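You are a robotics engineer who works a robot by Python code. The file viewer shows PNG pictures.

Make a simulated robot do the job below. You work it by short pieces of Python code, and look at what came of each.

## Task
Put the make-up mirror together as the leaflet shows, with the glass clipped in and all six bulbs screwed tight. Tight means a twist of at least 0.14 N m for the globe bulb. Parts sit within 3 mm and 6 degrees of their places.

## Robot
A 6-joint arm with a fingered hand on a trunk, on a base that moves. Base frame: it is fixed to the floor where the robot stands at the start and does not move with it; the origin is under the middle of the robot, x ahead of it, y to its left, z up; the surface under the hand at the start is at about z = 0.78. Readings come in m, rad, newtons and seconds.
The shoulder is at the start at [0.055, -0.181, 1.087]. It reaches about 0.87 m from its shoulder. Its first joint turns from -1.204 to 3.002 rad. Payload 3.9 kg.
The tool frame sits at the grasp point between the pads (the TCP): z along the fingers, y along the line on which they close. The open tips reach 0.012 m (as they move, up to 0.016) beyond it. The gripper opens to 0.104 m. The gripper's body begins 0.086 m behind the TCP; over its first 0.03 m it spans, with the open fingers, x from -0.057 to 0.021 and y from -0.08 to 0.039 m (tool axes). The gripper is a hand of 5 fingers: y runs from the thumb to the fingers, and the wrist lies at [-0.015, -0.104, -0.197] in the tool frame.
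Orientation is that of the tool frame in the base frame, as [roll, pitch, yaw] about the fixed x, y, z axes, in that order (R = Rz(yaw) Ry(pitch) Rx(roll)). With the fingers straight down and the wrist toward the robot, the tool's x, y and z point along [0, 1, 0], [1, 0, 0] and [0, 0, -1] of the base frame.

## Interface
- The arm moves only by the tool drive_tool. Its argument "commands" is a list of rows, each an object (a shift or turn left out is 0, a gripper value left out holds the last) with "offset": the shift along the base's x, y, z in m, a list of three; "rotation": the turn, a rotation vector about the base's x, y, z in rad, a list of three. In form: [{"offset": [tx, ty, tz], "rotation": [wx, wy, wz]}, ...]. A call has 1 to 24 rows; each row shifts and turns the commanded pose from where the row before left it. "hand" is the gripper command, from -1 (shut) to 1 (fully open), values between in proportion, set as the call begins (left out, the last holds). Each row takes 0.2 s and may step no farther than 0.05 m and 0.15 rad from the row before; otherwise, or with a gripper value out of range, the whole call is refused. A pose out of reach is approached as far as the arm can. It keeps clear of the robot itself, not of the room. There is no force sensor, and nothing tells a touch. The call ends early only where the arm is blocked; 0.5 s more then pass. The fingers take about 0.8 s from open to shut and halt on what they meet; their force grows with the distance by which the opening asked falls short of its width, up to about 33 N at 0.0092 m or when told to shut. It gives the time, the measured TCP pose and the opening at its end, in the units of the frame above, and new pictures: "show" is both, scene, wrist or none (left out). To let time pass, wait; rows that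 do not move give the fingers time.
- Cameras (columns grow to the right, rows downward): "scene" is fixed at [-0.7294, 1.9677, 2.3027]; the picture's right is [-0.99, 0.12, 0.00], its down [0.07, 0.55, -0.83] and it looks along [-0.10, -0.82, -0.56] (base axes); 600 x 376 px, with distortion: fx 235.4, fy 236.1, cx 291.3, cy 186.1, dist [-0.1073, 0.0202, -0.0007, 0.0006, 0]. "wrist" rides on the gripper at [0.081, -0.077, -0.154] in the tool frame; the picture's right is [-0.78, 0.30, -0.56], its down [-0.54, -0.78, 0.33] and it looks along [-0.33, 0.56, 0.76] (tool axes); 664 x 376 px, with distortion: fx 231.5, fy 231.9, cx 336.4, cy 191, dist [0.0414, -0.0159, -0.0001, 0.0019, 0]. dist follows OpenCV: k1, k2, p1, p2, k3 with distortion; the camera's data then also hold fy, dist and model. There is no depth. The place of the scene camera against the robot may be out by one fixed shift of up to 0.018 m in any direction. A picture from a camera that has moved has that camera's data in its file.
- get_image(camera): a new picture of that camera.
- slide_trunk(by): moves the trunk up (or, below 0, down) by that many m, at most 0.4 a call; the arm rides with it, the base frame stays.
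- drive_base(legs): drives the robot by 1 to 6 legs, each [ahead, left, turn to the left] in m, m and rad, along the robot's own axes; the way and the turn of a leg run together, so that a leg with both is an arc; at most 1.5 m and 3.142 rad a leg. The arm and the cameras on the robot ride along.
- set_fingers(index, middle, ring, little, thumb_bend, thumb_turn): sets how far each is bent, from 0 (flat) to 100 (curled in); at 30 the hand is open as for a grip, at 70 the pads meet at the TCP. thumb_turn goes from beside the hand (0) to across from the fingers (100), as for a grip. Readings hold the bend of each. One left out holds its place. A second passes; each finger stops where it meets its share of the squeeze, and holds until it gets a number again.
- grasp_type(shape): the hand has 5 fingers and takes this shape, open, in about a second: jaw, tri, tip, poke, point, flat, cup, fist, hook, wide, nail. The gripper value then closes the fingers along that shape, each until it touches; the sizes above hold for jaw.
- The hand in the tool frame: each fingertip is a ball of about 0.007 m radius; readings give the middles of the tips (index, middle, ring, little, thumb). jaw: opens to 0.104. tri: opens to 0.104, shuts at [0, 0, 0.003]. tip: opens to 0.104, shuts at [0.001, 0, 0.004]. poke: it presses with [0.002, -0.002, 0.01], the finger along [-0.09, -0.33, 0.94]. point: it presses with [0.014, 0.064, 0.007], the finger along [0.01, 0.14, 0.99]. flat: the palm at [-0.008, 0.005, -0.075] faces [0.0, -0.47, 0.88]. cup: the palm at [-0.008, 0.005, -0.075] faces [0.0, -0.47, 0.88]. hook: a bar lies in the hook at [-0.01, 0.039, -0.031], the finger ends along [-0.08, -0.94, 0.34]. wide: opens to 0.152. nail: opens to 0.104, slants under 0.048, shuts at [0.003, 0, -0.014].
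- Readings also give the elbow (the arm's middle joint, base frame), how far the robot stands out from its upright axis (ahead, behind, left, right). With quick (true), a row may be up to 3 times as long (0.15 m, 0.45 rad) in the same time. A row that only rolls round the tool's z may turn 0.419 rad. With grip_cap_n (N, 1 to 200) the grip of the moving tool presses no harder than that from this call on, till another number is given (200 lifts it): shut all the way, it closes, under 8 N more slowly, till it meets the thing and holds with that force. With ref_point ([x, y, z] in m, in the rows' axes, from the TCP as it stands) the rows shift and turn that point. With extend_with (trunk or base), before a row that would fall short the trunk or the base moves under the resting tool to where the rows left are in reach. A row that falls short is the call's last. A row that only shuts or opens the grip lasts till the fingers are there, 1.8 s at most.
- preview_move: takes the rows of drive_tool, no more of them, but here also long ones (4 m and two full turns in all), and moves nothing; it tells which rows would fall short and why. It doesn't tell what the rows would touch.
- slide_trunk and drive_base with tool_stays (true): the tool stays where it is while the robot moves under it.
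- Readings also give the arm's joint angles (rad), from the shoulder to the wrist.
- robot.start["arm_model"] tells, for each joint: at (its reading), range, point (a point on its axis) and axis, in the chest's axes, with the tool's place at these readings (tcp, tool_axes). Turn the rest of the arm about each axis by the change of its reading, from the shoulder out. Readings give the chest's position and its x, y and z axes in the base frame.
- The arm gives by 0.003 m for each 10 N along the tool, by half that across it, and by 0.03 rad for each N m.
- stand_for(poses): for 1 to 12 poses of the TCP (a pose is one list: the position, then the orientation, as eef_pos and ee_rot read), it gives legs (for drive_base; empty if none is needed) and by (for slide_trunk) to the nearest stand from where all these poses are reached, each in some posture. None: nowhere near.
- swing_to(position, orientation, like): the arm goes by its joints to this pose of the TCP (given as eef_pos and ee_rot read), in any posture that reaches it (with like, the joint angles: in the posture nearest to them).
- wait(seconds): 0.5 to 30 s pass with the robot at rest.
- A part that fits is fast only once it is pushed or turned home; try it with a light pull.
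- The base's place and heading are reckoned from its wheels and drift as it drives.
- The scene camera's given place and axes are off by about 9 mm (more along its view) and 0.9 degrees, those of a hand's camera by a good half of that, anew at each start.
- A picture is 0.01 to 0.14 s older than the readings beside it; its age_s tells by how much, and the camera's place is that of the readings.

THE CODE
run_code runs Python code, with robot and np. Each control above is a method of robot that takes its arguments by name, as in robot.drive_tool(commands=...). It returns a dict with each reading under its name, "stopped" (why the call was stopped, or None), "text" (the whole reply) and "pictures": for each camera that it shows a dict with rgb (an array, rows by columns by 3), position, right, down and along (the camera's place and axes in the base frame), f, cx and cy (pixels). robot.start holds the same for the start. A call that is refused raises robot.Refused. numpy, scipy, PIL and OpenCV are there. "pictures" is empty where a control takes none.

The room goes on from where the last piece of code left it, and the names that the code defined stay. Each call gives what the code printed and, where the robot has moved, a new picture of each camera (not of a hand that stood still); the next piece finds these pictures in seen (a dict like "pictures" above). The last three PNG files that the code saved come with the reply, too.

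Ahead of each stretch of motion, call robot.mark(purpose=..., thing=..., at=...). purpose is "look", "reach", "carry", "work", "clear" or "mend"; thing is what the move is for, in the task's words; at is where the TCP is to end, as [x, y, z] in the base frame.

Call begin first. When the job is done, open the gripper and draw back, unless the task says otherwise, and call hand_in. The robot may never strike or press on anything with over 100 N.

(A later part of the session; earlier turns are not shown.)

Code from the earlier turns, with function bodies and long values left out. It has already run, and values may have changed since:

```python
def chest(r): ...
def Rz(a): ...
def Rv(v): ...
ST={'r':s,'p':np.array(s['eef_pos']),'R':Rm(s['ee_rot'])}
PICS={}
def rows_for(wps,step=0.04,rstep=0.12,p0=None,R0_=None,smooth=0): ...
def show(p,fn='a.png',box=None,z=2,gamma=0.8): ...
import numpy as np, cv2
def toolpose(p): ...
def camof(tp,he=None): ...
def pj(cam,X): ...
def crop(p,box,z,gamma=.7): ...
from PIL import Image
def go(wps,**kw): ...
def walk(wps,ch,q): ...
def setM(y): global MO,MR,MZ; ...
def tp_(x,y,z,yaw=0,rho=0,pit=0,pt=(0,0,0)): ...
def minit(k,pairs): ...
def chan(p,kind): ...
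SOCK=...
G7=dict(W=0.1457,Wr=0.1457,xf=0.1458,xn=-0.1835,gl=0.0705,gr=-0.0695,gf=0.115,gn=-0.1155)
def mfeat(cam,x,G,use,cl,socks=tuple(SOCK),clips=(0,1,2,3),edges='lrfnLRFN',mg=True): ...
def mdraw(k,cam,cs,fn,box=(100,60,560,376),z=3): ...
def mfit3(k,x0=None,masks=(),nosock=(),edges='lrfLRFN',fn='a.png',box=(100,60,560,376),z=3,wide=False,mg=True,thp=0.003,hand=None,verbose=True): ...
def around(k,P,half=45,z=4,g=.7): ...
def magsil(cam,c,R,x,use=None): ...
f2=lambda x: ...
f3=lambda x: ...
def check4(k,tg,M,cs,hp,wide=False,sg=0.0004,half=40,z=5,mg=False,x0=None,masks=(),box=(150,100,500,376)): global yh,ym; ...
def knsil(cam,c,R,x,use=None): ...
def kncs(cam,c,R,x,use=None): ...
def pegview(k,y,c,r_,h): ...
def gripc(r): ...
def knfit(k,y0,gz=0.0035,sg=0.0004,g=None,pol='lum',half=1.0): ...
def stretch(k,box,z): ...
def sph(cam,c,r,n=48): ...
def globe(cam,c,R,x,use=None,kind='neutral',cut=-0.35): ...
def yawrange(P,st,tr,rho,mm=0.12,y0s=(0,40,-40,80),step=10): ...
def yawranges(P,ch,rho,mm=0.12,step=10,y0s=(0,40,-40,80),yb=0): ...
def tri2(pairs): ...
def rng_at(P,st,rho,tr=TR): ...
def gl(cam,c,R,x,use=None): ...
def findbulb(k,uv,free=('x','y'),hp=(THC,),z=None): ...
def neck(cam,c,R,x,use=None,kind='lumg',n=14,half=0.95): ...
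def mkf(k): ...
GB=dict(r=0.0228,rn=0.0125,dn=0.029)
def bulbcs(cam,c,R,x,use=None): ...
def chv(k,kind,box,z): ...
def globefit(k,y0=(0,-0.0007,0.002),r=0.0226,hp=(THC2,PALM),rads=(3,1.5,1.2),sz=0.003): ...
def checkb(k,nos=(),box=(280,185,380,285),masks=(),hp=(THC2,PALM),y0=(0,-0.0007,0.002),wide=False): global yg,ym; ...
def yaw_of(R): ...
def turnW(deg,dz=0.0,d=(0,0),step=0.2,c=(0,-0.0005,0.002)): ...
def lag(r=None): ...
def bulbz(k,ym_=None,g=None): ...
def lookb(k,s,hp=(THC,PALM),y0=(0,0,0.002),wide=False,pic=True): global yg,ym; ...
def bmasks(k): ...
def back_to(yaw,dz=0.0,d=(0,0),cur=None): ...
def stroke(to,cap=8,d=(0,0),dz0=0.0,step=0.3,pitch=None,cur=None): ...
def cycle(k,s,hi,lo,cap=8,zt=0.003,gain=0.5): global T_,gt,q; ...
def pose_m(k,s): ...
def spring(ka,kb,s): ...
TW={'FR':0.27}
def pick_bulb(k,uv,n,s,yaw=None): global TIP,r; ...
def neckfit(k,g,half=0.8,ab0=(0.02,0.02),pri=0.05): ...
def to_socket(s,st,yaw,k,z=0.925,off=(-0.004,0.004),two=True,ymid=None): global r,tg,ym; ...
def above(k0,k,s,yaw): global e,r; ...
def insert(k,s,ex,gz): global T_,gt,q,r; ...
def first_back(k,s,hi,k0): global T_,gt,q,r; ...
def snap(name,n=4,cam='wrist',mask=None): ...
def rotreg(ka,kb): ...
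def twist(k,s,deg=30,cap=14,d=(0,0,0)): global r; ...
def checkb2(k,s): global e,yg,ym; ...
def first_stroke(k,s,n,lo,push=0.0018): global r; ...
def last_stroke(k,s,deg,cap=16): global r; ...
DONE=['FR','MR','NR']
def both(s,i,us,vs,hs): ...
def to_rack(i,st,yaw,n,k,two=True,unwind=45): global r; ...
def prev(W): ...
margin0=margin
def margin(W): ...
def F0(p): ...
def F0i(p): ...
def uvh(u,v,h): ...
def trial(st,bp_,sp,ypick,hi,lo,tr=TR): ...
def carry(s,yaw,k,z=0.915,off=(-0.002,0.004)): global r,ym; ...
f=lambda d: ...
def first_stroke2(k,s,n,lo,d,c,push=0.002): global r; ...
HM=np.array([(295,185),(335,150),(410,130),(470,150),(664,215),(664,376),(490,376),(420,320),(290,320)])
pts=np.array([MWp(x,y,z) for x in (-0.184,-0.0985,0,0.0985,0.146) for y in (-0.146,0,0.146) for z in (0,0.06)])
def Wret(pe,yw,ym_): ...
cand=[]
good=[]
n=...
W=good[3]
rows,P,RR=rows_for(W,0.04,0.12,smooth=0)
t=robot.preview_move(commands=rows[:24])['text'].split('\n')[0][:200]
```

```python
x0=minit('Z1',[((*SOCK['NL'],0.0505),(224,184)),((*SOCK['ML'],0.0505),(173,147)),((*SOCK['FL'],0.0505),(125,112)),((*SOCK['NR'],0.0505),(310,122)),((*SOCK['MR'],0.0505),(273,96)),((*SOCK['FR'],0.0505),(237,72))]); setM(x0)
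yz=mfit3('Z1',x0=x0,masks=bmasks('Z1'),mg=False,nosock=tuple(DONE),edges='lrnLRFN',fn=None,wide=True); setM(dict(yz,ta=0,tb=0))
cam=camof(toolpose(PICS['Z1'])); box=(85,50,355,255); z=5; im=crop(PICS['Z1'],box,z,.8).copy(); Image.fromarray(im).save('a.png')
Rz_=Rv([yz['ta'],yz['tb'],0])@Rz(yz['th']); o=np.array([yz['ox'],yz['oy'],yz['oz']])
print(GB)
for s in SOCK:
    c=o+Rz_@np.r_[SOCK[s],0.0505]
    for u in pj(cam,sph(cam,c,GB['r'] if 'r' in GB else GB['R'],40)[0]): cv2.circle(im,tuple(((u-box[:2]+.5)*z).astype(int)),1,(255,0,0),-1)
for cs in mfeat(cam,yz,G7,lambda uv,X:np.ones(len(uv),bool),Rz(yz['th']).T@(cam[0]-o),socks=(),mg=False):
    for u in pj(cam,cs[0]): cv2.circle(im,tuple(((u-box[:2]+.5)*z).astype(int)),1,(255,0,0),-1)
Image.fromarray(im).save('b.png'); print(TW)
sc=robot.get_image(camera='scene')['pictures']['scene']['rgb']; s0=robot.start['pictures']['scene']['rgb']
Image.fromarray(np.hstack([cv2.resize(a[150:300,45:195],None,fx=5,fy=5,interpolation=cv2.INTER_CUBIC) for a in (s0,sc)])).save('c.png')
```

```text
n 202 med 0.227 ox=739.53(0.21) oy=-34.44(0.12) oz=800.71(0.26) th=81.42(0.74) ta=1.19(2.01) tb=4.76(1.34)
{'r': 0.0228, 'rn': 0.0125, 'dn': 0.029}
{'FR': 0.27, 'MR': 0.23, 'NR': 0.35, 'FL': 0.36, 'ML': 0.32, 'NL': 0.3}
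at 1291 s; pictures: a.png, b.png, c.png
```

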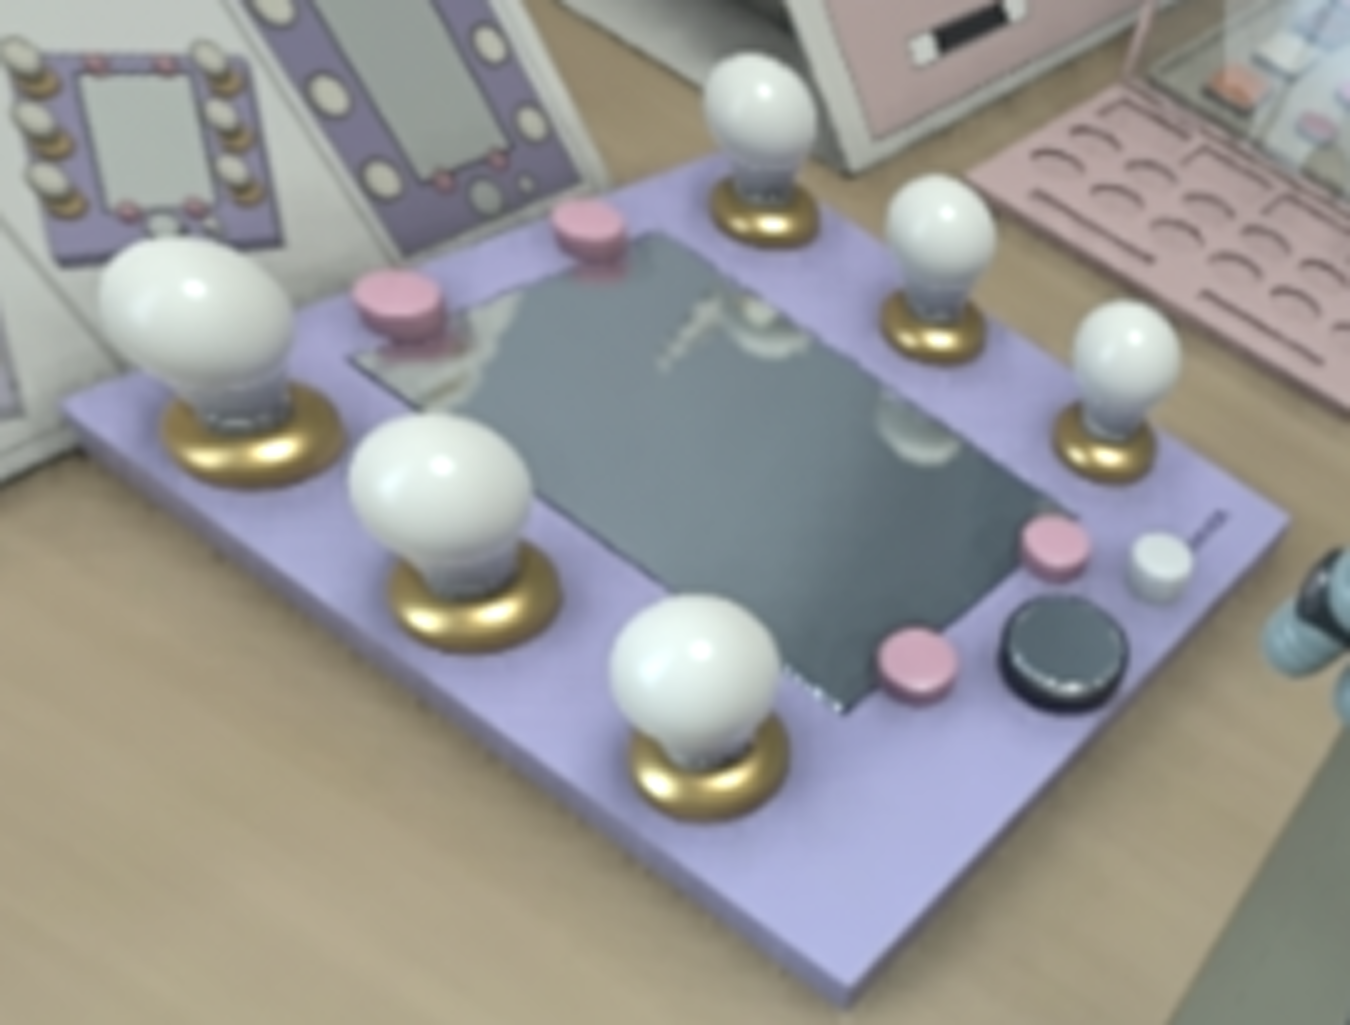

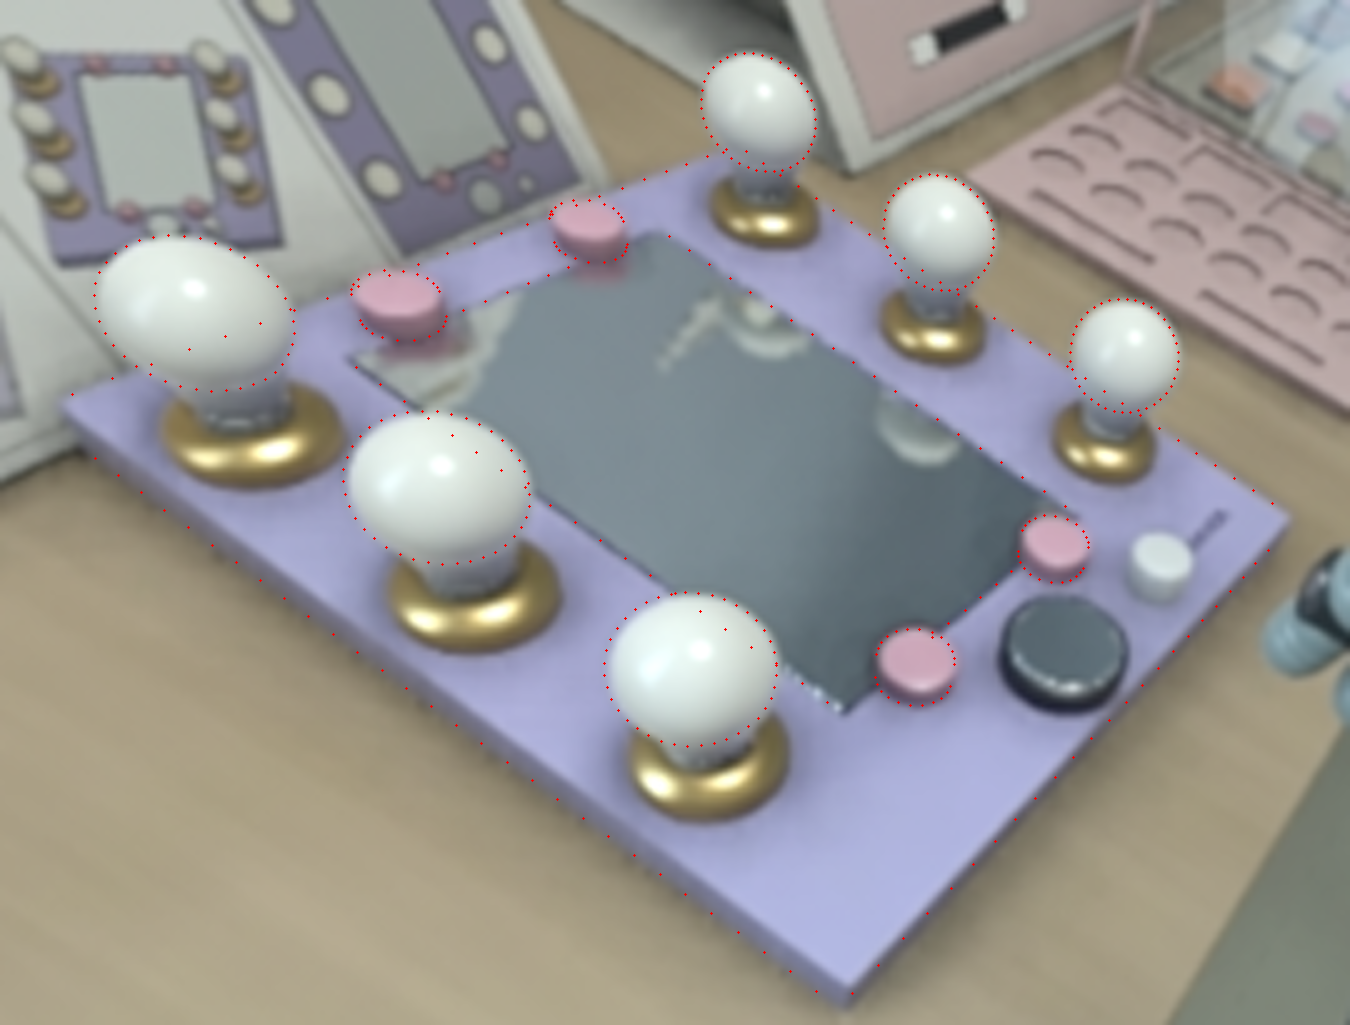

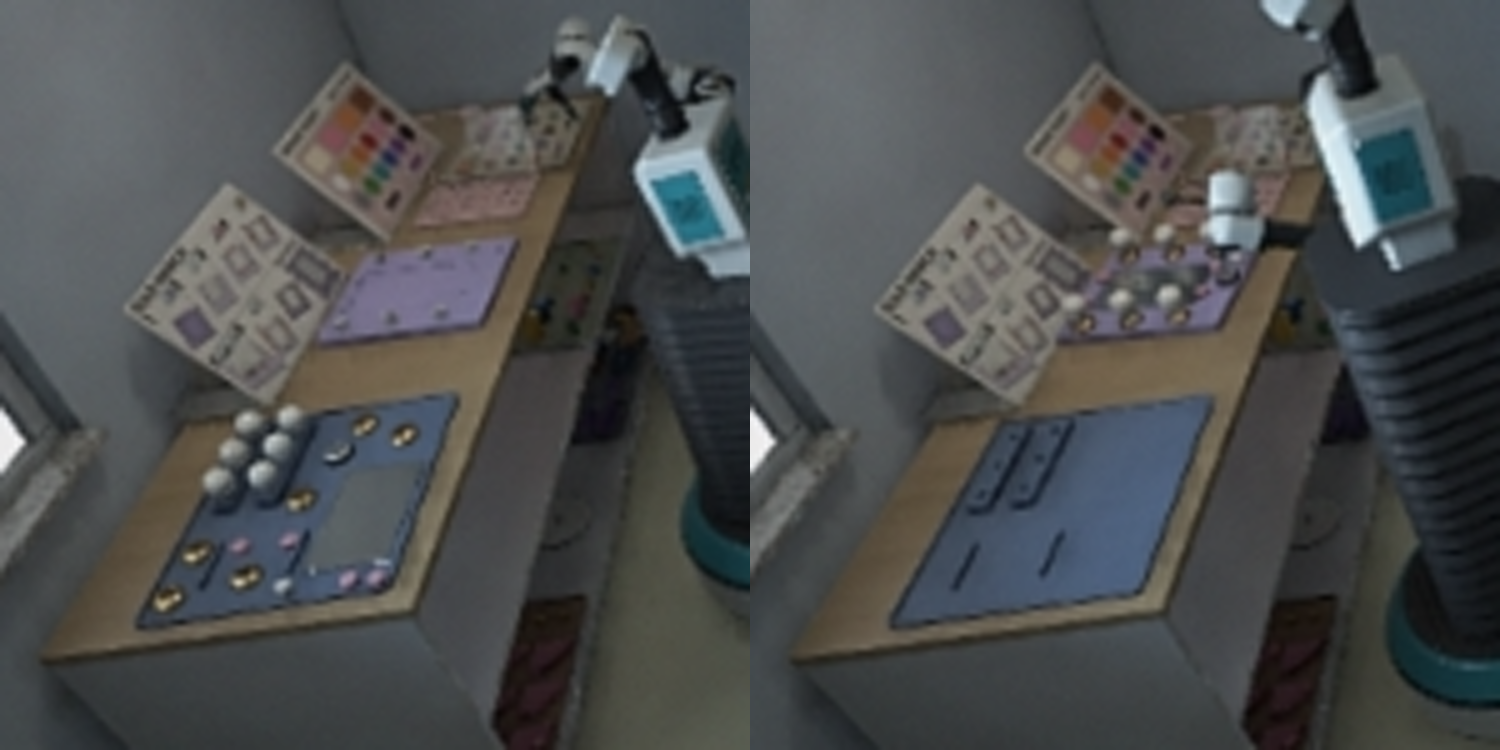

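Request:
hand_in()

```text
Handed in.
```

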